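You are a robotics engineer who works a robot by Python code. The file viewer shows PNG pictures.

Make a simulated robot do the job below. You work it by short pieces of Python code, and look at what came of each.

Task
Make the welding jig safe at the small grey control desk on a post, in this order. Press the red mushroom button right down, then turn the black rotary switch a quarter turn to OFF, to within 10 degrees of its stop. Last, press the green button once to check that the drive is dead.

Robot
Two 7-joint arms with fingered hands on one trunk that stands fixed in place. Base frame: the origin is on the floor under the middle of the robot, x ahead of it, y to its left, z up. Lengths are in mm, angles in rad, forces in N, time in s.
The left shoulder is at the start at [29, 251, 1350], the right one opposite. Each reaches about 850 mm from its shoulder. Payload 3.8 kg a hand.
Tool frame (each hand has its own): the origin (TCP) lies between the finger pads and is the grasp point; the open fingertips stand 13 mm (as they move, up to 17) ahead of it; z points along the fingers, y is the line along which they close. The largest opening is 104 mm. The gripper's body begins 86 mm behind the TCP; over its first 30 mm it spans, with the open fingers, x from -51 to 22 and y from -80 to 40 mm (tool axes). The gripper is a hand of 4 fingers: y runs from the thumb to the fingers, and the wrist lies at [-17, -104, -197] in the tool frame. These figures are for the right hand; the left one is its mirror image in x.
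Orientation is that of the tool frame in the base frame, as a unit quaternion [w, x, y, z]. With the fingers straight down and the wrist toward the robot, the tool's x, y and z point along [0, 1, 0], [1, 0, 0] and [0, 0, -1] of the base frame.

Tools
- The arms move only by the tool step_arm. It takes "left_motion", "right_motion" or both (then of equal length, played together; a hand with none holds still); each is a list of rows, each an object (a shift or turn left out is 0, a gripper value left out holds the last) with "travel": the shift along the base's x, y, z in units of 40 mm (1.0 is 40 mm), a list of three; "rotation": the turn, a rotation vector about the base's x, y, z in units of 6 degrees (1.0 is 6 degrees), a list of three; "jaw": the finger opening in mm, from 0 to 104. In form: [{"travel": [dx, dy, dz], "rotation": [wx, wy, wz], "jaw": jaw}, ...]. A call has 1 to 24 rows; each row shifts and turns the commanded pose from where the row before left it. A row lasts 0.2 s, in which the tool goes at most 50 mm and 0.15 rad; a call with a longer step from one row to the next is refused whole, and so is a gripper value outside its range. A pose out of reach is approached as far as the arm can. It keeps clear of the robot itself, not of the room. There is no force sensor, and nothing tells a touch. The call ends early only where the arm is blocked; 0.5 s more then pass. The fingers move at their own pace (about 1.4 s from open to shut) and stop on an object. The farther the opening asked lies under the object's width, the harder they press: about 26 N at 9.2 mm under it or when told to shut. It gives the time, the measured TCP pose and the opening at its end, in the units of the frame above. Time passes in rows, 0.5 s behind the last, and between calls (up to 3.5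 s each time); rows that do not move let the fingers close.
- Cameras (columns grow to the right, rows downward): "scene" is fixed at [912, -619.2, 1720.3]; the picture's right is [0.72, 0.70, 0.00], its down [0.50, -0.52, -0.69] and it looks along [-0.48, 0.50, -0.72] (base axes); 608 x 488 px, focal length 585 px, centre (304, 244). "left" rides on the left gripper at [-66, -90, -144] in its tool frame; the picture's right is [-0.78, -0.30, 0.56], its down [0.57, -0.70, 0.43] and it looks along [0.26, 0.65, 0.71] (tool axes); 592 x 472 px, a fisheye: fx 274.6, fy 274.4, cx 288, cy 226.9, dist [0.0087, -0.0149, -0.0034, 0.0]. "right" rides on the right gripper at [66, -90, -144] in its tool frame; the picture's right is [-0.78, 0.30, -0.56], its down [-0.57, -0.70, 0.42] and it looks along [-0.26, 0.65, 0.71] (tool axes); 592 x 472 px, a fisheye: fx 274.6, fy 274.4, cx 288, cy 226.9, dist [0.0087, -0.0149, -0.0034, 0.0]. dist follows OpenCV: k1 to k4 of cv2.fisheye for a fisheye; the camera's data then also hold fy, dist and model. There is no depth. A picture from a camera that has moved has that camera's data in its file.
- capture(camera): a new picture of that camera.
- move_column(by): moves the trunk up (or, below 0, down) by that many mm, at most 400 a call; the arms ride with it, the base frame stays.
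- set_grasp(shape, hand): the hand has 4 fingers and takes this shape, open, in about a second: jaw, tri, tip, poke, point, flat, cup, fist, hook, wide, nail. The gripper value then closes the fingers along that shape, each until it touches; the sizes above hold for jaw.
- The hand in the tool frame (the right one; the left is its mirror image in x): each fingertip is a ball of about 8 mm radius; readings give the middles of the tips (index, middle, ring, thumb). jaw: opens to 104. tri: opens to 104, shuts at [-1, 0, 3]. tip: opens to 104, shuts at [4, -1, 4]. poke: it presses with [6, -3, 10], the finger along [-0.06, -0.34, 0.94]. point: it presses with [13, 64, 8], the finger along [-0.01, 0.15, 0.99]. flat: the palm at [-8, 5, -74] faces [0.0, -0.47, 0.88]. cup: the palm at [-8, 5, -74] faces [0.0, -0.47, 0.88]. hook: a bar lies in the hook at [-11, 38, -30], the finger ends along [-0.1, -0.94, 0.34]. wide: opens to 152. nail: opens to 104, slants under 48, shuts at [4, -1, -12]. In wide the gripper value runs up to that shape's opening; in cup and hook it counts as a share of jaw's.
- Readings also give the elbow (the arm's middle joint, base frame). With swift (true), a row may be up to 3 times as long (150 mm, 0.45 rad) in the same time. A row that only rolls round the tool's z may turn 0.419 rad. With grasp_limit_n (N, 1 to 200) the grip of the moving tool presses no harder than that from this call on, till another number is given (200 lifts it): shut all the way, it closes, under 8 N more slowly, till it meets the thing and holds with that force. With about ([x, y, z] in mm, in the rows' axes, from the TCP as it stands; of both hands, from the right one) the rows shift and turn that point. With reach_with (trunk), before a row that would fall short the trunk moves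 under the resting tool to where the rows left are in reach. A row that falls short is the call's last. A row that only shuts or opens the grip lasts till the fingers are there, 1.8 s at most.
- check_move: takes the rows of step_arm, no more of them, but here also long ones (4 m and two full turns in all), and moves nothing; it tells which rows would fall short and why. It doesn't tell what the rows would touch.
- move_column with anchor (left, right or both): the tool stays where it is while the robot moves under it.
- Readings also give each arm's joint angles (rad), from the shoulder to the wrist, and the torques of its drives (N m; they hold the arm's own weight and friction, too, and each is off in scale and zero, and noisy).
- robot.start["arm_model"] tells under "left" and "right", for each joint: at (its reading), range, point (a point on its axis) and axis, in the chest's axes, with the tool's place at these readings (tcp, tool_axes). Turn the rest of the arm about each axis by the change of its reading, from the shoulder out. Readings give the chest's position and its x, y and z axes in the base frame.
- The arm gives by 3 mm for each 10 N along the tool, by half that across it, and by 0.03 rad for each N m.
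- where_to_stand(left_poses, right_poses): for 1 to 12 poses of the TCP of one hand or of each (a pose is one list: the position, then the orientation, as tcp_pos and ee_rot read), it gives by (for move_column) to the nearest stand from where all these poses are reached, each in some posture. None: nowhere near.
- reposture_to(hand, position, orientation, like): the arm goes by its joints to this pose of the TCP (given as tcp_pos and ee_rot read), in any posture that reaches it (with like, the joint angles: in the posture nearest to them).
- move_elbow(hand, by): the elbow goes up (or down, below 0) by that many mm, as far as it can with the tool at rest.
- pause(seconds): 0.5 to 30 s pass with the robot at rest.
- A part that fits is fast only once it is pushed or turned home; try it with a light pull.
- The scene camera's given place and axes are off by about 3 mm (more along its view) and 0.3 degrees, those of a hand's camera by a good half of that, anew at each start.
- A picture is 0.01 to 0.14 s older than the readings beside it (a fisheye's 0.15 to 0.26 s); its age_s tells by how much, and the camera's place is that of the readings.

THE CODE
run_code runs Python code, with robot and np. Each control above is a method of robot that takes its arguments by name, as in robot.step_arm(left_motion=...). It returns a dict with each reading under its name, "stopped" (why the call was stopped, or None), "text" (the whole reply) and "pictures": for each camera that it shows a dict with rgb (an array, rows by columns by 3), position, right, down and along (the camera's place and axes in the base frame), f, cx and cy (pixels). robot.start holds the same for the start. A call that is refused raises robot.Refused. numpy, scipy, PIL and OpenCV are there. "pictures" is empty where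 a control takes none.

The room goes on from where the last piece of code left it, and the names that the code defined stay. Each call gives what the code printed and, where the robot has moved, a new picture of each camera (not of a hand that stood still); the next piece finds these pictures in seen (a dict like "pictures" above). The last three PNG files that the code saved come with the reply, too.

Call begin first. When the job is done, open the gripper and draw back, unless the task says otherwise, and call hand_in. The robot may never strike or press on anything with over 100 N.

Request:
begin()

```text
The code runs in /workdir/runs/start0.
clock: 0.0
left_tcp_pos: [498.3, 9.0, 1308.1]
left_ee_rot: [-0.002, 0.707, 0.707, 0.0]
left_width: 103.5
left_shape: jaw
left_fingertips: [[-11.2, 58.7, 3.4], [10.9, 60.3, 3.2], [35.4, 59.8, 0.5], [-0.3, -59.3, 0.7]]
left_joint angles: [1.51, 0.143, -0.967, 1.707, 0.831, -2.016, 1.159]
left_joint torques: [17.24, -0.52, 3.85, 1.36, -0.78, 0.34, 0.08]
left_elbow: [350.5, 271.4, 1340.2]
right_tcp_pos: [425.5, -420.1, 1368.2]
right_ee_rot: [-0.001, 0.707, 0.707, 0.0]
right_width: 103.3
right_shape: jaw
right_fingertips: [[11.5, 59.3, 3.1], [-10.5, 59.7, 4.1], [-35.0, 58.8, -0.1], [0.1, -59.2, 0.3]]
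right_joint angles: [1.232, 1.133, -0.304, 1.918, 1.304, -1.965, 0.482]
right_joint torques: [9.4, 1.36, 2.52, -0.02, -0.45, 0.84, 0.11]
right_elbow: [174.3, -538.0, 1325.5]
trunk travel left (down, up): [-500.0, 256.0]
chest position: [11.8, -1.9, 1349.6]
chest axes: [[0.9997, 0.0, -0.0261], [0.0, 1.0, 0.0014], [0.0261, -0.0014, 0.9997]]
at 0 s; pictures: scene, right, left
```

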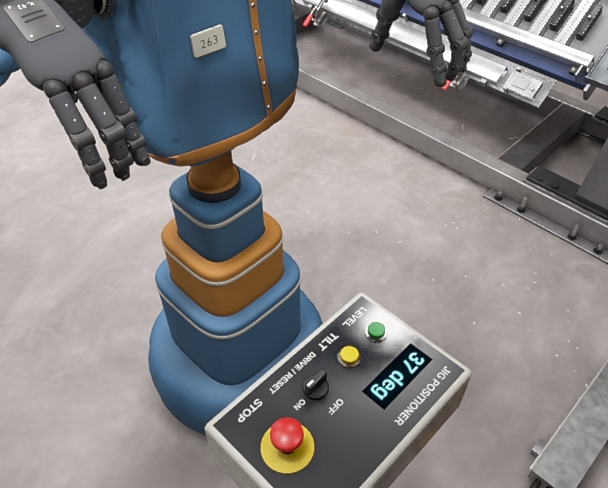

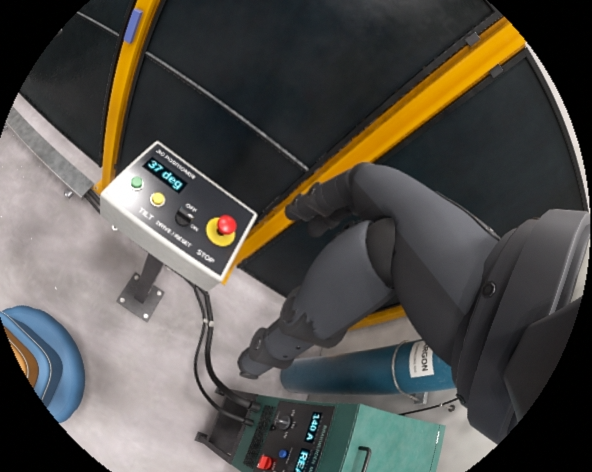

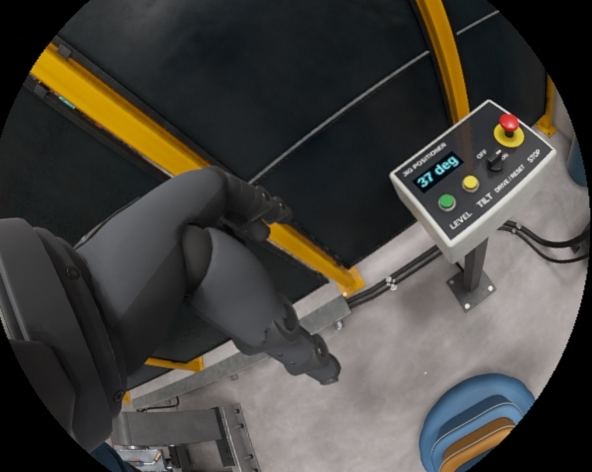

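```python
import numpy as np, cv2
from PIL import Image
print(robot.start.keys())
P=robot.start['pictures']
for k,v in P.items():
    print(k,{a:(b if a!='rgb' else b.shape) for a,b in v.items()})
print(robot.start['arm_model'])
def crop(p,box,s,name):
    im=Image.fromarray(p['rgb']).crop(box); im=im.resize((im.width*s,im.height*s),Image.LANCZOS); im.save(name)
crop(P['scene'],(190,280,490,488),4,'a.png')
crop(P['right'],(90,130,270,300),6,'b.png')
crop(P['left'],(380,90,570,270),6,'c.png')
```

```text
dict_keys(['stopped', 'text', 'clock', 'left_tcp_pos', 'left_ee_rot', 'left_width', 'left_shape', 'left_fingertips', 'left_joint angles', 'left_joint torques', 'left_elbow', 'right_tcp_pos', 'right_ee_rot', 'right_width', 'right_shape', 'right_fingertips', 'right_joint angles', 'right_joint torques', 'right_elbow', 'trunk travel left (down, up)', 'chest position', 'chest axes', 'pictures', 'arm_model'])
scene {'position': array([ 912. , -619.2, 1720.3]), 'right': array([0.717, 0.697, 0.   ]), 'down': array([ 0.5038, -0.5183, -0.6911]), 'along': array([-0.4817,  0.4955, -0.7228]), 'f': 584.8, 'cx': 304.0, 'cy': 244.0, 'age_s': 0.086, 'rgb': (488, 608, 3)}
right {'position': array([ 336.3, -356.2, 1511.2]), 'right': array([ 0.2974, -0.7764,  0.5556]), 'down': array([-0.7017, -0.5724, -0.4242]), 'along': array([ 0.6474, -0.2637, -0.715 ]), 'f': 274.6, 'cx': 288.0, 'cy': 226.9, 'fy': 274.4, 'dist': array([ 0.0087, -0.0149, -0.0034,  0.    ]), 'model': 'fisheye', 'age_s': 0.239, 'rgb': (472, 592, 3)}
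left {'position': array([ 408. ,  -57.5, 1452.2]), 'right': array([-0.2959, -0.7767, -0.5559]), 'down': array([-0.7024,  0.5713, -0.4244]), 'along': array([ 0.6473,  0.2649, -0.7147]), 'f': 274.6, 'cx': 288.0, 'cy': 226.9, 'fy': 274.4, 'dist': array([ 0.0087, -0.0149, -0.0034,  0.    ]), 'model': 'fisheye', 'age_s': 0.247, 'rgb': (472, 592, 3)}
{'left': {'at': [1.51041, 0.14294, -0.96691, 1.70763, 0.83165, -2.01638, 1.15872], 'range': [[-1.15192, 2.96706], [-0.40143, 2.56563], [-2.56563, 2.56563], [0.03491, 2.51327], [-2.86234, 2.86234], [-2.00713, 2.00713], [-3.00197, 3.00197]], 'point': [[16.1, 183.5, 0.5], [16.1, 252.5, 0.4], [111.7, 266.3, -5.1], [339.1, 274.3, -1.4], [369.9, 196.6, 52.9], [372.7, 29.4, 167.0], [407.0, 29.4, 124.0]], 'axis': [[0.0, -1.0, 0.0014], [0.0575, 0.0014, 0.9983], [-0.9882, -0.1424, 0.0571], [0.0334, -0.5631, -0.8257], [-0.0136, 0.8258, -0.5638], [-0.716, -0.4016, -0.571], [-0.6239, 0.0013, 0.7815]], 'slides': [False, False, False, False, False, False, False], 'tcp': [482.6, 12.3, -26.5], 'tool_axes': [[-0.0001, 1.0, -0.0018], [0.9996, 0.0002, 0.028], [0.028, -0.0018, -0.9996]]}, 'right': {'at': [1.23273, 1.13202, -0.30386, 1.91759, 1.30446, -1.96594, 0.48084], 'range': [[-1.15192, 2.96706], [-0.40143, 2.56563], [-2.56563, 2.56563], [0.03491, 2.51327], [-2.86234, 2.86234], [-2.00713, 2.00713], [-3.00197, 3.00197]], 'point': [[16.1, -179.8, 1.0], [16.1, -248.8, 1.1], [54.9, -336.4, -12.3], [162.3, -536.9, -19.5], [217.2, -520.0, 62.0], [298.0, -433.4, 226.0], [332.3, -433.4, 183.0]], 'axis': [[0.0, -1.0, 0.0014], [-0.329, -0.0013, -0.9443], [0.4012, -0.9054, -0.1386], [-0.7173, -0.4046, 0.5673], [0.3995, 0.4283, 0.8106], [0.362, -0.886, 0.2897], [0.6236, -0.0008, -0.7818]], 'slides': [False, False, False, False, False, False, False], 'tcp': [407.8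, -416.8, 32.4], 'tool_axes': [[-0.0005, 1.0, -0.0014], [0.9996, 0.0005, 0.0275], [0.0275, -0.0014, -0.9996]]}}
at 0 s; pictures: a.png, b.png, c.png
```

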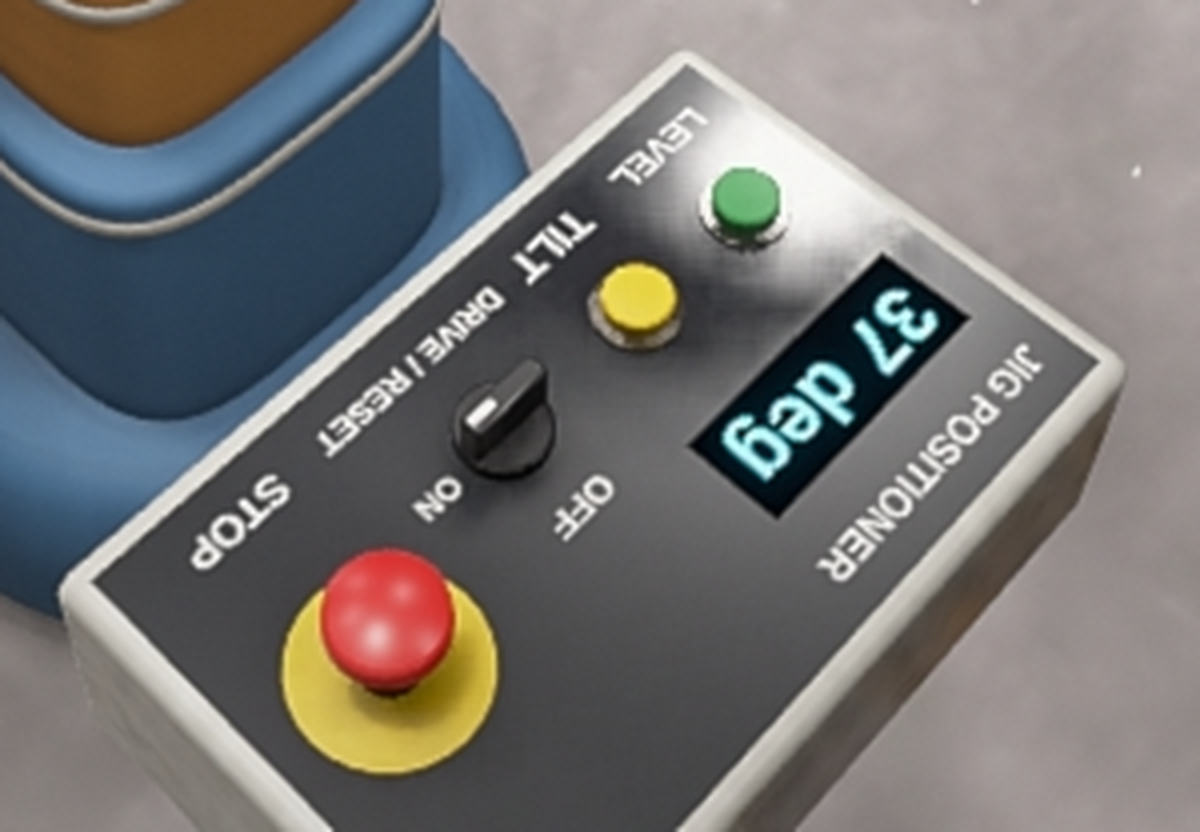

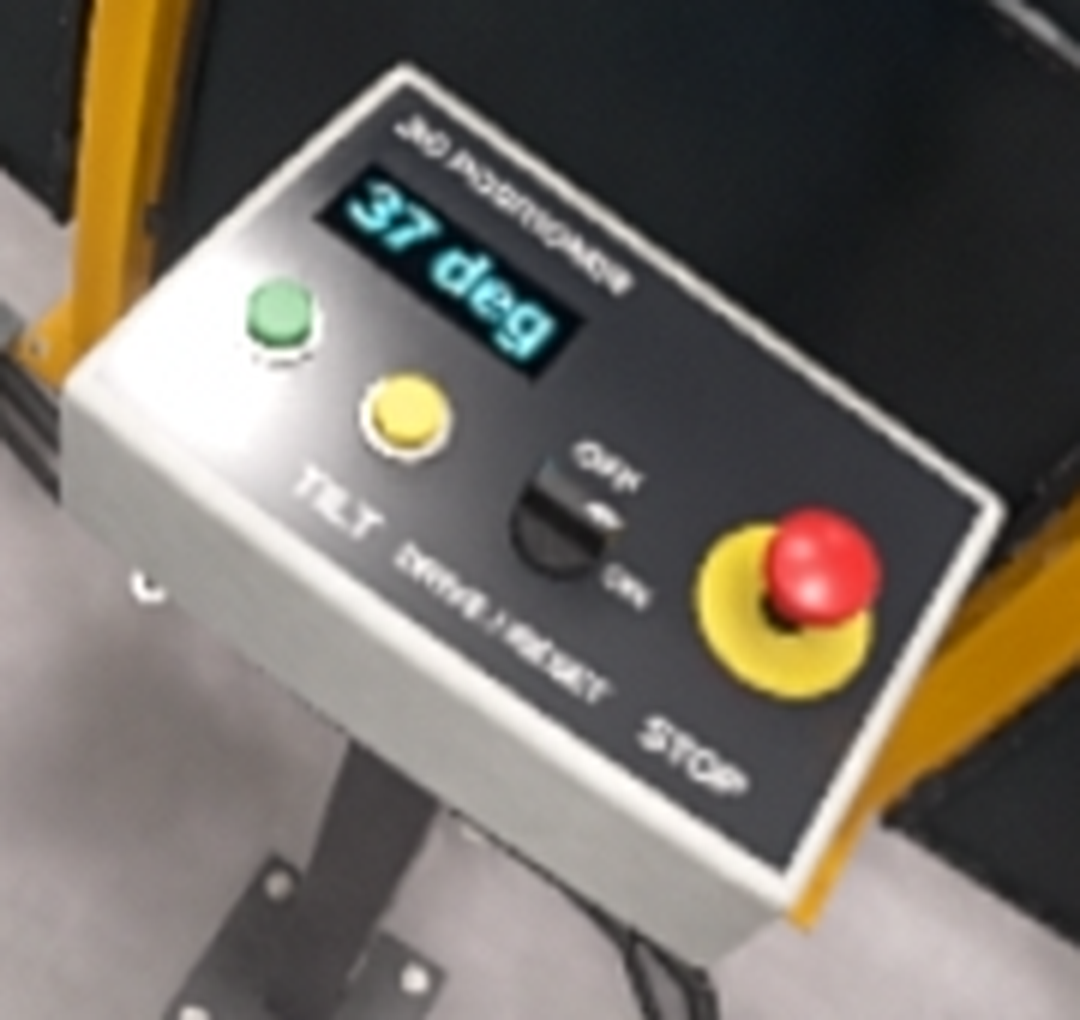

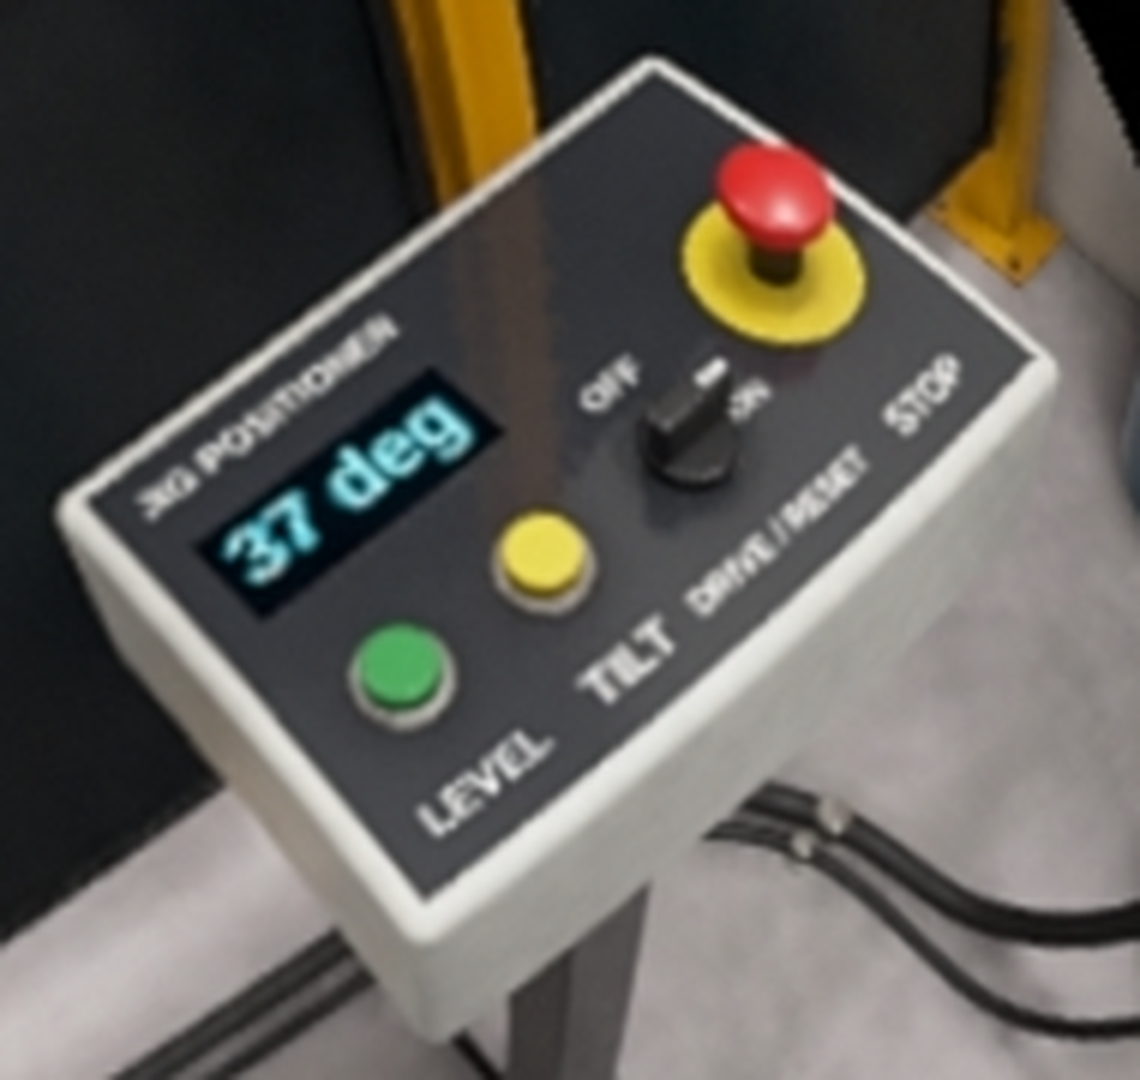

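```python
from scipy.spatial.transform import Rotation as Rot
np.set_printoptions(precision=3,suppress=True)
def ray(p,u,v):
    x=(u-p['cx'])/p['f']; y=(v-p['cy'])/p.get('fy',p['f'])
    if p.get('model')=='fisheye':
        td=np.hypot(x,y); k=p['dist']; t=td
        for _ in range(20):
            t=td/(1+k[0]*t**2+k[1]*t**4+k[2]*t**6+k[3]*t**8)
        d=np.array([np.sin(t)*x/td,np.sin(t)*y/td,np.cos(t)])
    else: d=np.array([x,y,1.])
    w=d[0]*p['right']+d[1]*p['down']+d[2]*p['along']
    return np.array(p['position'],float),w/np.linalg.norm(w)
def proj(p,X):
    d=np.array(X,float)-p['position']; c=np.array([d@p['right'],d@p['down'],d@p['along']])
    if p.get('model')=='fisheye':
        r=np.hypot(c[0],c[1]); t=np.arctan2(r,c[2]); k=p['dist']
        td=t*(1+k[0]*t**2+k[1]*t**4+k[2]*t**6+k[3]*t**8)
        return np.array([p['cx']+p['f']*td*c[0]/r,p['cy']+p['fy']*td*c[1]/r])
    return np.array([p['cx']+p['f']*c[0]/c[2],p['cy']+p['f']*c[1]/c[2]])
def tri(rays):
    A=np.zeros((3,3));b=np.zeros(3)
    for o,d in rays:
        M=np.eye(3)-np.outer(d,d);A+=M;b+=M@o
    X=np.linalg.solve(A,b)
    return X,[float(round(np.linalg.norm(np.cross(X-o,d)),1)) for o,d in rays]
cr={'scene':(190,280,4),'right':(90,130,6),'left':(380,90,6)}
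F={'green':dict(scene=(746,198),right=(280,311),left=(401,664)),
'yellow':dict(scene=(638,295),right=(409,410),left=(543,551)),
'red':dict(scene=(387,612),right=(824,565),left=(776,192)),
'disc':dict(scene=(390,668),right=(784,610),left=(773,268)),
'c_nl':dict(scene=(686,65),left=(427,903)),
'c_nr':dict(scene=(90,581),right=(785,877),left=(1037,356)),
'c_fl':dict(scene=(1099,362),right=(406,85),left=(85,499)),
'c_fr':dict(right=(985,514),left=(652,72)),
'd_fl':dict(scene=(970,318),right=(374,165),left=(194,546)),
'd_nl':dict(scene=(884,253),right=(316,217),left=(261,619)),
'd_nr':dict(scene=(689,446),right=(533,381),left=(503,431)),
'd_fr':dict(scene=(777,519),right=(585,322),left=(433,367)),
'mark':dict(scene=(481,411),right=(603,515),left=(711,372)),
'knobbase':dict(scene=(504,428),right=(559,530),left=(692,447)),
}
X={}
for n,f in F.items():
    rs=[ray(P[c],cr[c][0]+uv[0]/cr[c][2]-.5,cr[c][1]+uv[1]/cr[c][2]-.5) for c,uv in f.items()]
    X[n],e=tri(rs); print(n,X[n],e)
pl=np.array([X[k] for k in X if k[:2] in('c_','d_') or k=='disc'])
c0=pl.mean(0);U,S,Vt=np.linalg.svd(pl-c0);n=Vt[2]*np.sign(Vt[2][2]);print(n,S,(pl-c0)@n)
ex=(X['c_nr']-X['c_nl']+X['c_fr']-X['c_fl']);ex-=n*(ex@n);ex/=np.linalg.norm(ex);ey=np.cross(n,ex);print(ex,ey)
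for k in X: print(k,np.array([ex,ey,n])@(X[k]-c0))
```

```text
green [ 636.687 -187.625 1013.079] [2.7, 2.7, 1.8]
yellow [ 636.162 -247.366 1013.776] [3.0, 3.3, 1.5]
red [ 666.601 -399.551 1039.633] [1.5, 2.7, 2.0]
disc [ 667.103 -399.701 1001.876] [1.3, 2.2, 1.3]
c_nl [ 575.002 -147.609 1003.667] [2.0, 2.0]
c_nr [ 575.959 -447.53  1003.305] [1.1, 2.1, 1.6]
c_fl [ 765.575 -149.44  1000.888] [4.0, 3.4, 0.9]
c_fr [ 770.775 -452.148  991.648] [0.5, 0.5]
d_fl [ 722.656 -166.52  1001.521] [3.9, 3.5, 1.2]
d_nl [ 684.588 -166.545 1003.304] [3.6, 3.6, 2.0]
d_nr [ 684.413 -273.993 1002.69 ] [2.0, 2.4, 1.2]
d_fr [ 722.061 -274.387 1001.464] [2.8, 2.2, 1.2]
mark [ 636.12  -326.733 1032.829] [2.0, 2.6, 1.4]
knobbase [ 635.536 -315.584 1007.185] [2.7, 3.2, 2.5]
[ 0.035 -0.015  0.999] [364.197 201.513   5.96 ] [ 1.963 -3.26   0.933  0.637 -3.852  0.03   0.485  1.485  1.579]
[ 0.01  -1.    -0.015] [ 0.999  0.011 -0.035]
green [-88.361 -48.099   8.9  ]
yellow [-28.647 -49.291  10.478]
red [123.424 -21.407  39.673]
disc [124.162 -19.597   1.963]
c_nl [-128.856 -108.986   -3.26 ]
c_nr [ 171.028 -111.245    0.933]
c_fl [-125.033   81.538    0.637]
c_fr [177.82   83.797  -3.852]
d_fl [-108.405   38.441    0.03 ]
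d_nl [-108.796    0.336    0.485]
d_nr [-1.36  -0.974  1.485]
d_fr [-0.561 36.688  1.579]
mark [ 50.412 -50.849  30.713]
knobbase [ 39.655 -50.422   4.899]
at 0 s; pictures: none, as the robot has not moved
```

```python
def q2R(q): return Rot.from_quat([q[1],q[2],q[3],q[0]])
def R2q(R):
    q=R.as_quat(); return [float(q[3]),float(q[0]),float(q[1]),float(q[2])]
R0=Rot.from_matrix(np.array([[0,1,0],[1,0,0],[0,0,-1.]]).T)
def Rz(d): return Rot.from_euler('z',d,degrees=True)
def Ry(d): return Rot.from_euler('y',d,degrees=True)
def Rx(d): return Rot.from_euler('x',d,degrees=True)
last=dict(robot.start)
def upd(r):
    last.update({k:v for k,v in r.items() if k!='pictures'}); return r
def pose(h='right'): return np.array(last[h+'_tcp_pos'],float),q2R(last[h+'_ee_rot'])
def rows_between(p0,Ra,p1,Rb,step=30,rstep=6,jaw=None):
    d=np.array(p1,float)-p0; w=(Rb*Ra.inv()).as_rotvec(degrees=True)
    n=int(max(1,np.ceil(np.linalg.norm(d)/step),np.ceil(np.linalg.norm(w)/rstep)))
    r={'travel':list(map(float,d/n/40)),'rotation':list(map(float,w/n/6))}
    if jaw is not None: r['jaw']=jaw
    return [dict(r) for _ in range(n)]
def show(h='right'):
    p,R=pose(h)
    print('t',last['clock'],'stopped',last.get('stopped'),'tcp',p,'rot',(R*R0.inv()).as_rotvec(degrees=True),'w',last[h+'_width'],'\n  q',last[h+'_joint angles'],'\n  tau',last[h+'_joint torques'],'elbow',last[h+'_elbow'],'\n  tips',last[h+'_fingertips'])
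def go(p1,Rb=None,h='right',step=30,rstep=6,jaw=None,**kw):
    p0,Ra=pose(h)
    if Rb is None: Rb=Ra
    rows=rows_between(p0,Ra,p1,Rb,step,rstep,jaw)
    for i in range(0,len(rows),24):
        r=upd(robot.step_arm(**{h+'_motion':rows[i:i+24]},**kw))
        if r['stopped']: print(r['text']);break
    show(h); return r
poses=[[667,-400,1030]+R2q(R0),[636,-315,1020]+R2q(R0),[636,-315,1020]+R2q(Rz(45)*R0),[636,-315,1020]+R2q(Rz(95)*R0),[636,-188,1010]+R2q(R0),[636,-315,1120]+R2q(R0)]
print(robot.where_to_stand(right_poses=poses)['text'])
p0,Ra=pose()
rows=rows_between(p0,Ra,[620,-340,1150],R0,step=200)+rows_between(np.array([620,-340,1150.]),R0,[667,-400,1025],R0,step=200)+rows_between(np.array([667,-400,1025.]),R0,[636,-315,1020],R0,step=200)+rows_between(np.zeros(3),R0,np.zeros(3),Rz(95)*R0,rstep=20)
print(robot.check_move(right_motion=rows)['text'])
```

```text
by: None
right hand would fall short: row 8, 9 (row 8: the arm is stretched; short by 2.0 mm and 0.087 rad; the last pose is in reach with the trunk moved by -200.0 mm; with reach_with the robot looks for a place from which the rows are in reach)
right fingertips at the last pose, as now bent (base frame): [[617.0, -256.0, 1018.0], [640.0, -253.0, 1017.0], [664.0, -252.0, 1021.0], [639.0, -374.0, 1020.0]]
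at 0 s; pictures: scene
```

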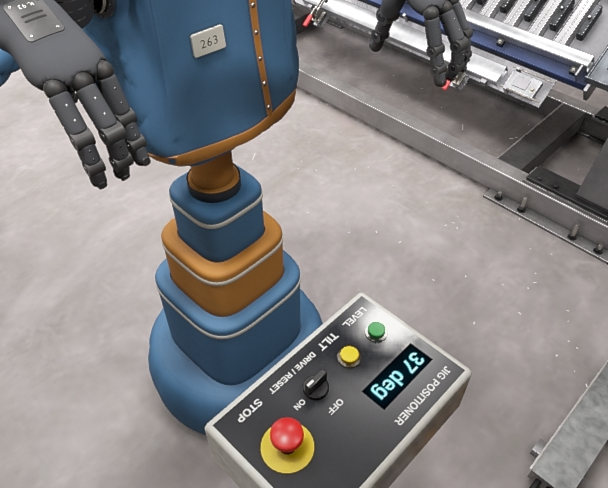

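```python
for ps in poses: print(ps[:3],np.round(ps[3:],2),robot.where_to_stand(right_poses=[ps])['text'])
print(robot.where_to_stand(right_poses=poses[:4])['text'])
print(robot.where_to_stand(right_poses=poses[1:4])['text'])
print(robot.where_to_stand(left_poses=[[636,-188,1010]+R2q(R0)])['text'])
for a in (-90,-45,0,45,90,135,180):
    print(a,robot.where_to_stand(left_poses=[[636,-315,1020]+R2q(Rz(a)*R0)])['text'],robot.where_to_stand(right_poses=[[636,-315,1020]+R2q(Rz(a)*R0)])['text'])
```

```text
[667, -400, 1030] [0.   0.71 0.71 0.  ] by: -300.0
[636, -315, 1020] [0.   0.71 0.71 0.  ] by: -100.0
[636, -315, 1020] [0.   0.38 0.92 0.  ] by: -300.0
[636, -315, 1020] [ 0.   -0.04  1.    0.  ] by: None
[636, -188, 1010] [0.   0.71 0.71 0.  ] by: -100.0
[636, -315, 1120] [0.   0.71 0.71 0.  ] by: -100.0
by: None
by: None
by: None
-90 by: None by: -300.0
-45 by: None by: -200.0
0 by: None by: -100.0
45 by: None by: -300.0
90 by: None by: None
135 by: None by: None
180 by: None by: None
at 0 s; pictures: scene
```

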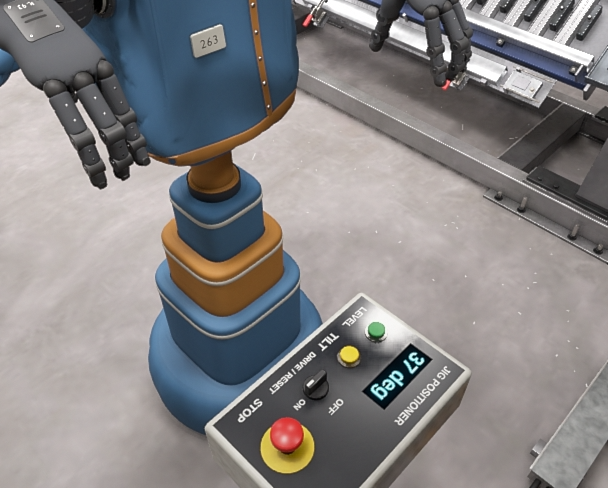

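```python
r=upd(robot.move_column(by=-200)); print(r['text'])
```

```text
clock: 3.0
left_tcp_pos: [497.6, 9.1, 1109.2]
left_ee_rot: [-0.001, 0.707, 0.707, 0.0]
left_width: 103.5
left_shape: jaw
left_fingertips: [[-11.2, 58.7, 3.4], [10.9, 60.3, 3.2], [35.4, 59.8, 0.5], [-0.3, -59.3, 0.7]]
left_joint angles: [1.714, 0.201, -1.063, 1.841, 1.005, -2.019, 1.344]
left_joint torques: [15.43, -0.6, 3.85, -0.01, -1.03, 0.29, 0.0]
left_elbow: [388.1, 291.2, 1164.6]
right_tcp_pos: [424.4, -420.2, 1168.4]
right_ee_rot: [-0.001, 0.707, 0.707, 0.0]
right_width: 103.3
right_shape: jaw
right_fingertips: [[11.5, 59.3, 3.1], [-10.5, 59.7, 4.1], [-34.8, 59.9, -0.4], [0.1, -59.2, 0.3]]
right_joint angles: [1.274, 1.227, -0.204, 2.023, 1.422, -1.981, 0.541]
right_joint torques: [7.57, 2.3, 2.22, -0.68, -0.66, 0.84, 0.05]
right_elbow: [185.2, -550.7, 1123.6]
trunk travel left (down, up): [-300.0, 456.0]
chest position: [52.7, -2.1, 1147.3]
chest axes: [[0.9911, 0.0002, -0.1331], [0.0, 1.0, 0.0013], [0.1331, -0.0013, 0.9911]]
at 3 s; pictures: scene, right, left
```

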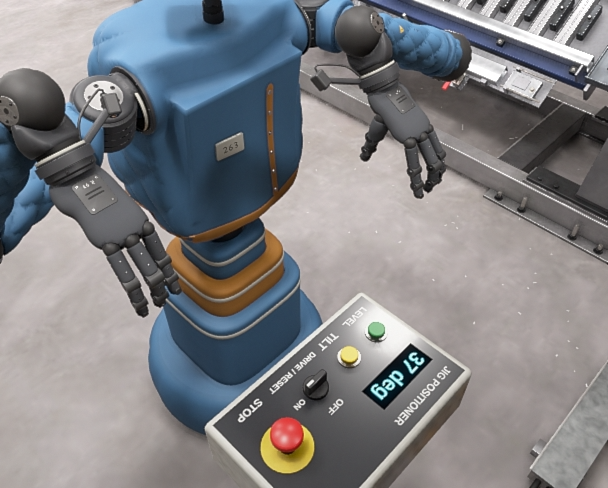

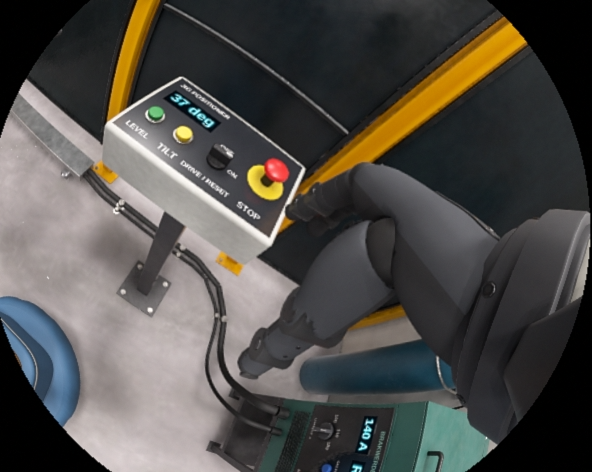

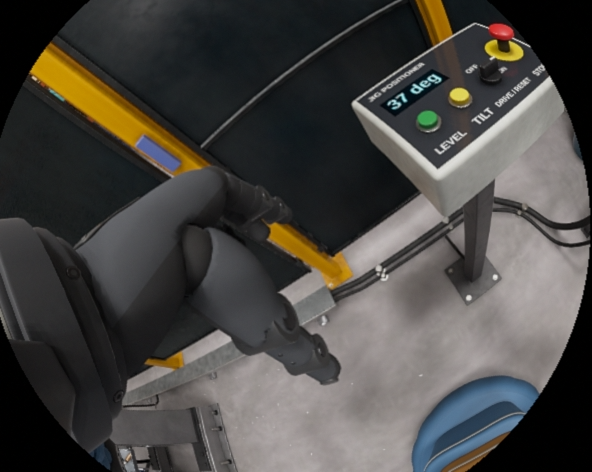

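```python
views=[('s0',P['scene']),('r0',P['right']),('l0',P['left']),('r1',seen['right']),('l1',seen['left'])]
r=upd(robot.set_grasp(shape='poke',hand='right')); show()
r=go([640,-400,1130],R0)
```

```text
t 4.6 stopped None tcp [ 425.5 -420.5 1167.5] rot [0.081 0.081 0.   ] w 0.1 
  q [1.272, 1.227, -0.202, 2.023, 1.422, -1.979, 0.541] 
  tau [8.01, 2.16, 2.24, -0.54, -0.55, 0.65, 0.1] elbow [185.2, -550.7, 1123.6] 
  tips [[5.0, -8.2, -0.1], [-11.3, -3.2, -42.5], [-29.8, -7.6, -48.2], [17.5, 2.6, -34.8]]
t 7.7 stopped None tcp [ 636.4 -396.8 1130.6] rot [0.243 0.081 0.   ] w 0.1 
  q [1.569, 0.81, -0.691, 1.353, 1.019, -1.686, 0.281] 
  tau [15.04, -0.85, 2.79, 1.63, -0.35, 0.8, 0.06] elbow [307.7, -470.4, 1139.9] 
  tips [[6.0, -12.9, -3.4], [-10.9, -3.0, -45.6], [-30.2, -6.9, -54.2], [18.3, -0.7, -34.7]]
at 8 s; pictures: scene, right
```

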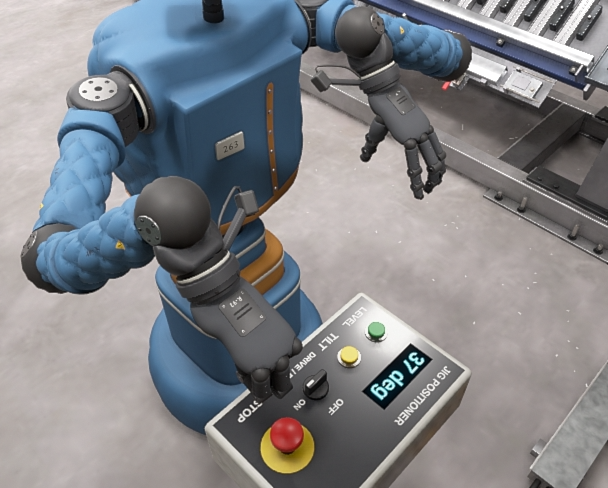

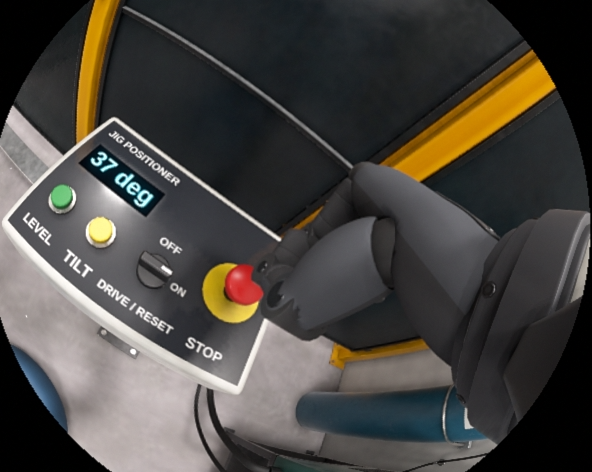

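```python
r=upd(robot.pause(seconds=1.5)); show(); print(r['text'])
c=robot.capture(camera='right'); p=c['pictures']['right']; views.append(('r2',p)); print(p['position'])
crop(p,(0,110,300,400),4,'a.png')
```

```text
t 9.2 stopped None tcp [ 636.4 -396.7 1130.9] rot [0.081 0.081 0.   ] w 0.1 
  q [1.569, 0.808, -0.691, 1.353, 1.019, -1.686, 0.279] 
  tau [14.54, -0.42, 2.98, 1.57, -0.22, 0.79, 0.13] elbow [307.7, -470.4, 1139.9] 
  tips [[6.0, -12.9, -3.4], [-10.9, -3.0, -45.6], [-30.2, -6.9, -54.2], [18.3, -0.7, -34.7]]
clock: 9.2
left_tcp_pos: [498.7, 9.0, 1108.1]
left_ee_rot: [-0.002, 0.707, 0.707, 0.0]
left_width: 103.5
left_shape: jaw
left_fingertips: [[-11.2, 58.7, 3.4], [10.9, 60.3, 3.2], [35.4, 59.8, 0.5], [-0.3, -59.3, 0.7]]
left_joint angles: [1.709, 0.202, -1.066, 1.845, 1.002, -2.016, 1.346]
left_joint torques: [16.48, -0.07, 4.26, 0.34, -0.95, 0.17, 0.11]
left_elbow: [389.2, 291.0, 1165.8]
right_tcp_pos: [636.4, -396.7, 1130.9]
right_ee_rot: [-0.001, 0.707, 0.707, 0.0]
right_width: 0.1
right_shape: poke
right_fingertips: [[6.0, -12.9, -3.4], [-10.9, -3.0, -45.6], [-30.2, -6.9, -54.2], [18.3, -0.7, -34.7]]
right_joint angles: [1.569, 0.808, -0.691, 1.353, 1.019, -1.686, 0.279]
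right_joint torques: [14.54, -0.42, 2.98, 1.57, -0.22, 0.79, 0.13]
right_elbow: [307.7, -470.4, 1139.9]
trunk travel left (down, up): [-300.0, 456.0]
chest position: [53.2, -1.6, 1150.9]
chest axes: [[0.9912, 0.0002, -0.1325], [0.0, 1.0, 0.0011], [0.1325, -0.0011, 0.9912]]
[ 547.4 -333.2 1275. ]
at 9 s; pictures: scene, a.png
```

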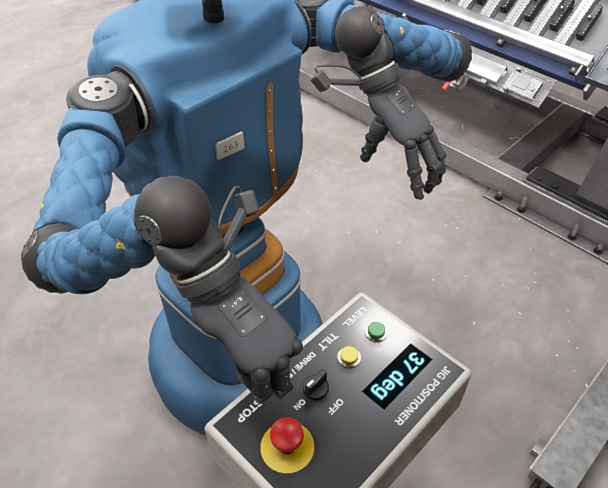

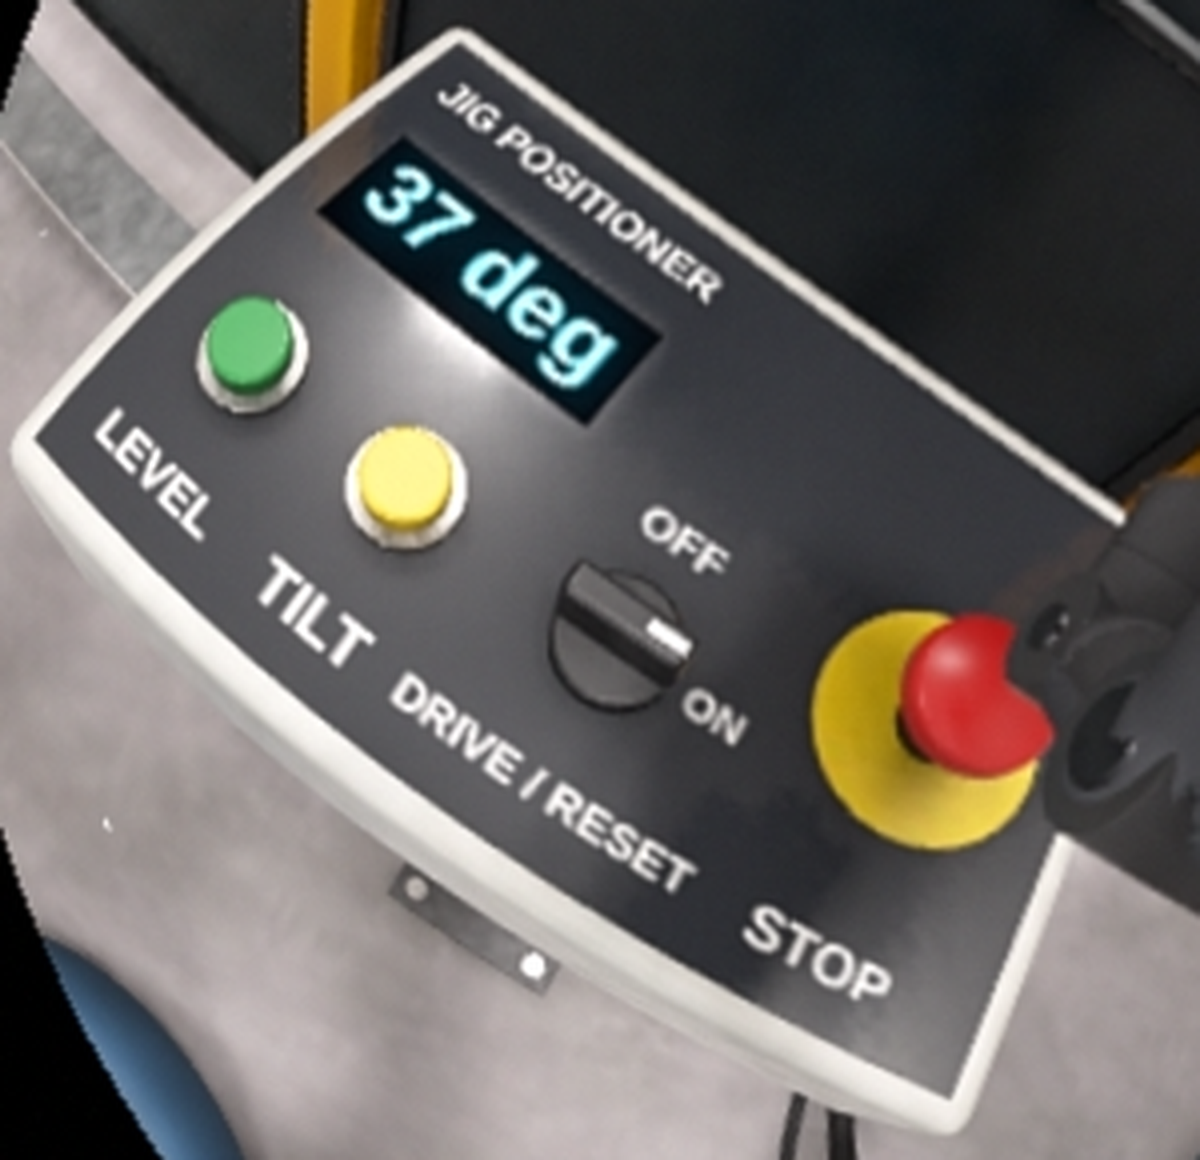

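```python
r=go([650,-480,1110],R0)
c=robot.capture(camera='right'); p=c['pictures']['right']; views.append(('r3',p)); print(p['position'])
crop(p,(0,60,300,350),4,'a.png')
r=go([690,-370,1100],R0)
c=robot.capture(camera='right'); p=c['pictures']['right']; views.append(('r4',p)); print(p['position'])
crop(p,(0,150,320,450),4,'b.png')
```

```text
t 10.3 stopped None tcp [ 651.  -483.  1110.8] rot [0.    0.    0.162] w 0.1 
  q [1.571, 0.852, -0.665, 1.108, 1.025, -1.574, 0.026] 
  tau [14.66, -0.61, 2.38, 2.4, -0.09, 0.9, 0.14] elbow [294.0, -484.0, 1142.1] 
  tips [[6.0, -12.9, -3.4], [-10.9, -3.0, -45.6], [-30.2, -6.9, -54.2], [18.3, -0.7, -34.7]]
[ 562.6 -418.1 1254.8]
t 11.8 stopped None tcp [ 690.7 -368.9 1099.4] rot [-0.162  0.    -0.162] w 0.1 
  q [1.592, 0.672, -0.764, 1.162, 0.942, -1.564, 0.251] 
  tau [15.93, -0.45, 2.83, 2.36, -0.09, 0.9, 0.09] elbow [338.2, -432.9, 1136.8] 
  tips [[5.9, -13.5, -2.7], [-10.9, -3.0, -45.6], [-30.2, -6.9, -54.2], [18.3, -0.7, -34.7]]
[ 601.  -303.8 1243.5]
at 12 s; pictures: scene, right, a.png, b.png
```

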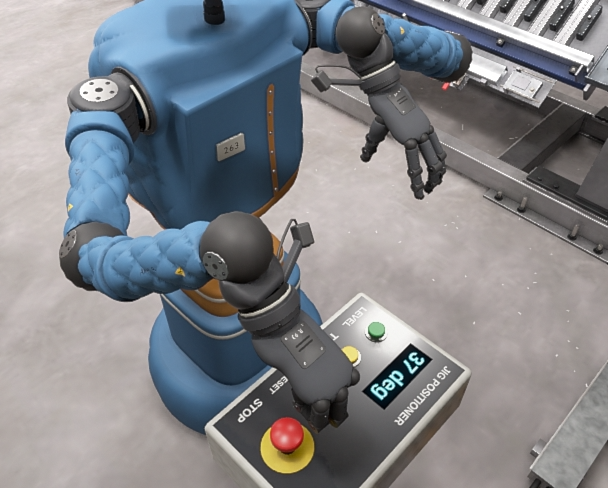

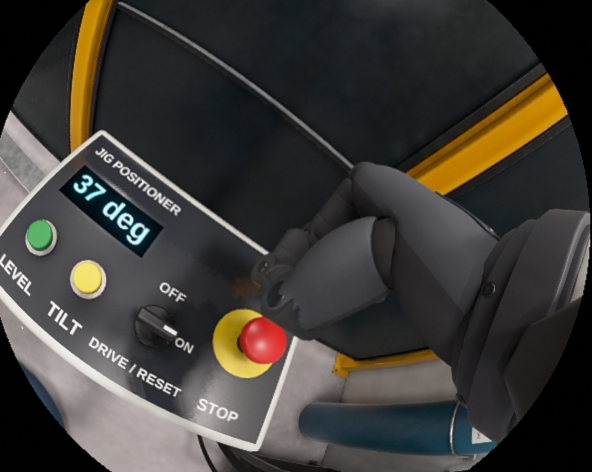

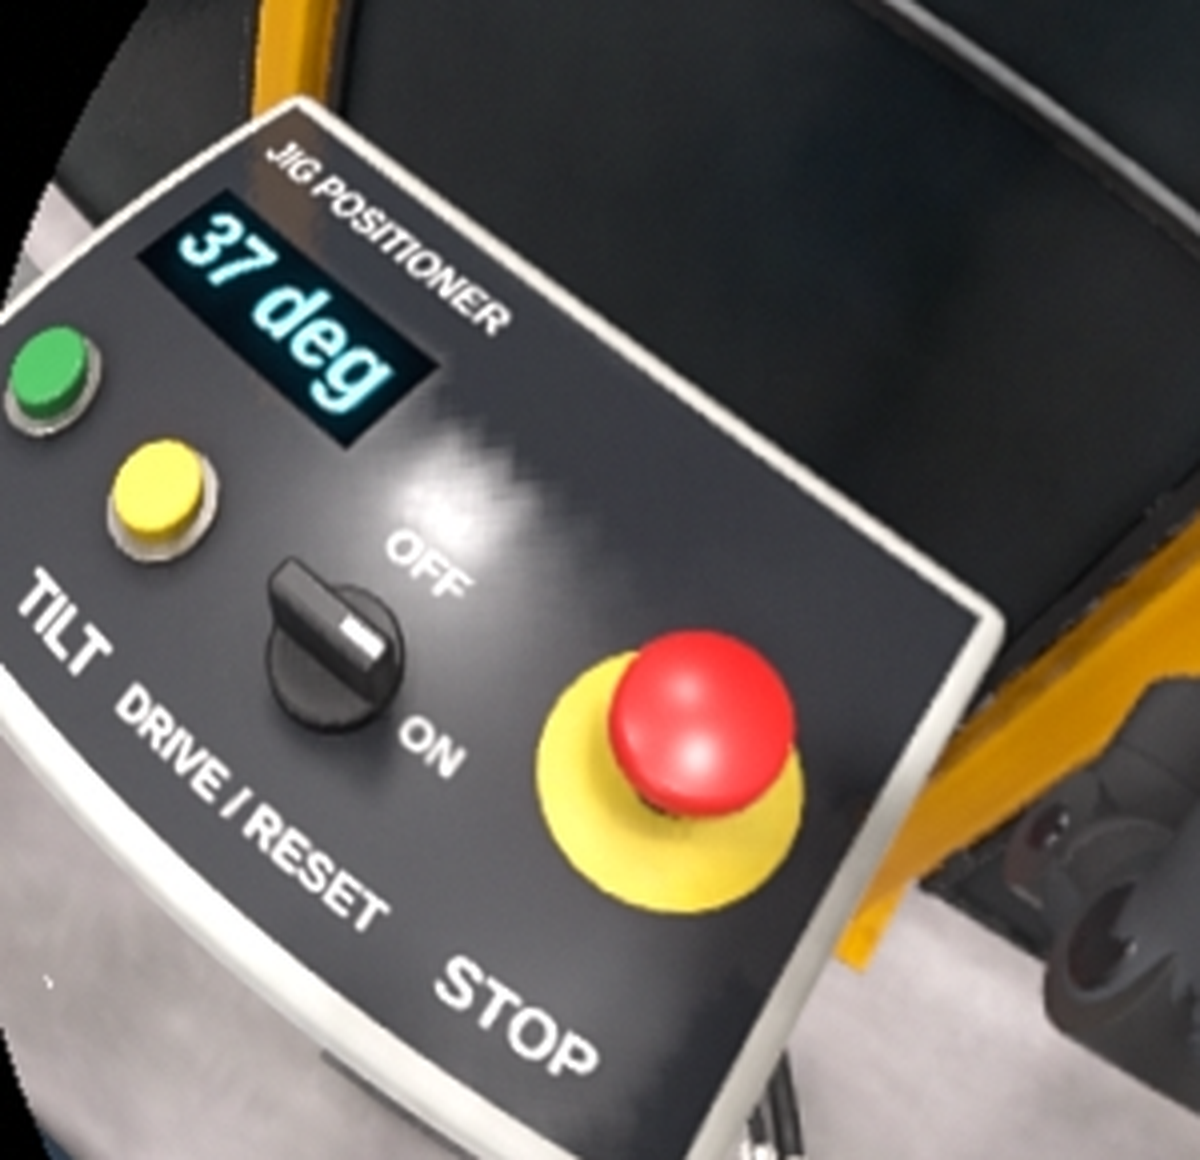

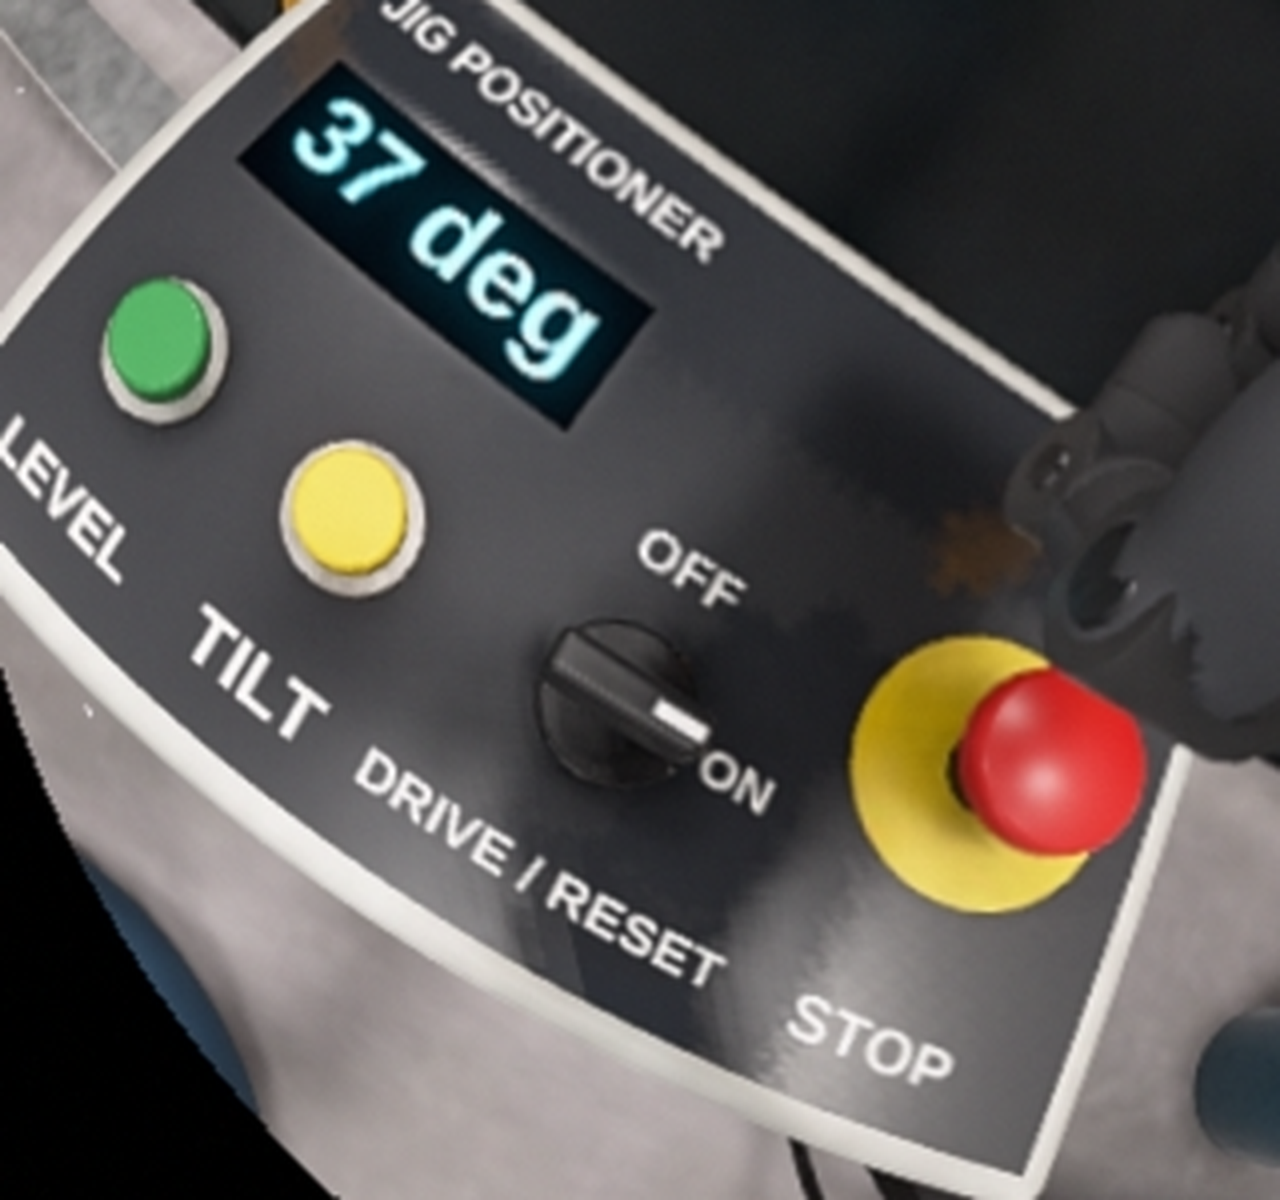

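```python
V=dict(views)
cr2={'r2':(0,110,4),'r3':(0,60,4),'r4':(0,150,4),'r0':(90,130,6),'s0':(190,280,4),'l0':(380,90,6)}
G={'green':dict(r2=(249,341),r3=(48,368),r4=(157,334),r0=(280,311)),
'yellow':dict(r2=(405,473),r3=(157,485),r4=(349,508),r0=(409,410)),
'red':dict(r2=(980,695),r3=(702,722),r4=(1054,761),r0=(824,565)),
'disc':dict(r2=(928,730),r3=(670,781),r4=(980,774),r0=(784,610)),
'd_fl':dict(r2=(405,136),r3=(227,188),r4=(339,60),r0=(374,165)),
'd_nl':dict(r2=(317,211),r3=(136,257),r4=(236,159),r0=(316,217)),
'd_nr':dict(r2=(586,427),r3=(346,450),r4=(566,433),r0=(533,381)),
'd_fr':dict(r2=(663,337),r3=(442,365),r4=(657,309),r0=(585,322)),
'c_nr':dict(r2=(950,1100),r4=(1024,1177),r0=(785,877)),
'c_fl':dict(r2=(459,43),r3=(301,109),r0=(406,85)),
'mark':dict(r2=(668,637),r3=(362,637),r4=(682,721),r0=(603,515)),
'knobbase':dict(r2=(617,640),r3=(335,657),r4=(618,703),r0=(559,530)),
}
Y={}
for n,f in G.items():
    rs=[ray(V[c],cr2[c][0]+uv[0]/cr2[c][2]-.5,cr2[c][1]+uv[1]/cr2[c][2]-.5) for c,uv in f.items()]
    Y[n],e=tri(rs); print(n,Y[n],e,Y[n]-X[n])
print('no half px')
for n,f in G.items():
    rs=[ray(V[c],cr2[c][0]+uv[0]/cr2[c][2],cr2[c][1]+uv[1]/cr2[c][2]) for c,uv in f.items()]
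    Z,e=tri(rs); print(n,Z,e)
```

```text
green [ 642.506 -186.365 1001.876] [0.8, 1.7, 1.9, 1.5] [  5.818   1.26  -11.203]
yellow [ 642.574 -247.854 1001.633] [0.5, 1.4, 1.7, 1.1] [  6.412  -0.488 -12.143]
red [ 673.472 -404.765 1028.359] [1.2, 2.9, 1.8, 3.0] [  6.871  -5.214 -11.274]
disc [ 673.083 -404.942  990.957] [0.6, 2.8, 1.8, 2.9] [  5.98   -5.242 -10.919]
d_fl [ 730.698 -164.775  991.294] [0.5, 1.4, 2.0, 1.7] [  8.043   1.745 -10.227]
d_nl [ 690.34  -165.853  993.262] [1.0, 1.9, 2.1, 1.6] [  5.753   0.692 -10.042]
d_nr [ 691.832 -275.713  989.297] [0.6, 1.5, 1.7, 2.2] [  7.419  -1.72  -13.393]
d_fr [ 735.045 -274.737  984.274] [0.4, 1.5, 1.0, 0.9] [ 12.983  -0.349 -17.19 ]
c_nr [ 578.697 -449.859  999.697] [0.4, 0.6, 0.3] [ 2.738 -2.33  -3.608]
c_fl [ 778.287 -145.571  985.797] [2.1, 1.7, 1.7] [ 12.712   3.869 -15.091]
mark [ 642.78  -329.926 1020.662] [0.6, 1.9, 1.5, 1.9] [  6.66   -3.193 -12.167]
knobbase [ 643.096 -318.675  995.101] [0.3, 1.6, 1.4, 1.6] [  7.56   -3.091 -12.084]
no half px
green [ 642.429 -187.584 1002.01 ] [0.8, 1.8, 2.2, 1.5]
yellow [ 642.466 -248.865 1001.696] [0.6, 1.4, 1.9, 1.3]
red [ 673.509 -405.734 1027.881] [1.2, 2.6, 1.9, 2.6]
disc [ 673.093 -405.981  990.428] [0.5, 2.5, 1.9, 2.4]
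d_fl [ 730.293 -166.368  991.731] [0.7, 1.6, 2.3, 2.1]
d_nl [ 690.114 -167.306  993.562] [1.2, 2.1, 2.5, 1.7]
d_nr [ 691.68  -276.744  989.312] [0.6, 1.5, 1.8, 1.8]
d_fr [ 734.822 -275.856  984.352] [0.4, 1.6, 0.9, 0.4]
c_nr [ 578.452 -451.074  999.074] [0.2, 0.7, 0.7]
c_fl [ 777.596 -147.573  986.381] [2.4, 1.9, 1.9]
mark [ 642.712 -330.76  1020.445] [0.7, 1.7, 1.6, 1.5]
knobbase [ 643.01  -319.565  994.913] [0.4, 1.5, 1.5, 1.2]
at 12 s; pictures: none, as the robot has not moved
```

```python
cmd={'p':np.array([692.6,-370.3,1098.3]),'R':R0}
def mv(p1,Rb=None,step=30,rstep=6,jaw=None,quiet=False,**kw):
    if Rb is None: Rb=cmd['R']
    rows=rows_between(cmd['p'],cmd['R'],p1,Rb,step,rstep,jaw)
    for i in range(0,len(rows),24):
        r=upd(robot.step_arm(right_motion=rows[i:i+24],**kw))
        if r['stopped']: print(r['text']);break
    cmd['p']=np.array(p1,float);cmd['R']=Rb
    if not quiet: show()
    return r
def snap(name,cam='right',wait=1.0):
    if wait: upd(robot.pause(seconds=wait))
    p=robot.capture(camera=cam)['pictures'][cam]; V[name]=p; return p
snap('r4b'); print(pose()[0],V['r4b']['position'],V['r4']['position'],V['r4b']['along'],V['r4']['along'])
mv([650,-480,1110],quiet=True); snap('r3b'); print(pose()[0]-cmd['p'])
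mv([560,-420,1100],quiet=True); snap('r5'); print(pose()[0]-cmd['p'])
mv([620,-310,1100],quiet=True); snap('r6'); print(pose()[0]-cmd['p'])
def rect(p,z,x0=560,x1=790,y0=-470,y1=-130,s=3):
    xs=x1-np.arange(int((x1-x0)*s))/s; ys=y1-np.arange(int((y1-y0)*s))/s
    XX,YY=np.meshgrid(xs,ys,indexing='ij'); Pn=np.stack([XX,YY,np.full_like(XX,z)],-1)
    uv=projN(p,Pn)
    return cv2.remap(p['rgb'],uv[...,0].astype('f4'),uv[...,1].astype('f4'),cv2.INTER_CUBIC)
def projN(p,Pn):
    d=Pn-p['position']; a,b,c=d@p['right'],d@p['down'],d@p['along']
    if p.get('model')=='fisheye':
        r=np.hypot(a,b); t=np.arctan2(r,c); k=p['dist']
        td=t*(1+k[0]*t**2+k[1]*t**4+k[2]*t**6+k[3]*t**8)
        return np.stack([p['cx']+p['f']*td*a/r,p['cy']+p['fy']*td*b/r],-1)
    return np.stack([p['cx']+p['f']*a/c,p['cy']+p['f']*b/c],-1)
names=['s0','r0','l0','r1','r2','r3b','r4b','r5','r6']
ims=[rect(V[n],1000,s=1.5) for n in names]
Image.fromarray(np.vstack([np.hstack(ims[i:i+3]) for i in (0,3,6)])).save('a.png')
```

```text
[ 689.  -367.3 1100.6] [ 600.7 -302.9 1242.2] [ 601.  -303.8 1243.5] [ 0.651 -0.266 -0.711] [ 0.648 -0.268 -0.713]
[-1.9  1.9  1.8]
[-4.4  0.5  1.5]
[-0.9  2.2  1.5]
at 20 s; pictures: scene, right, a.png
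```

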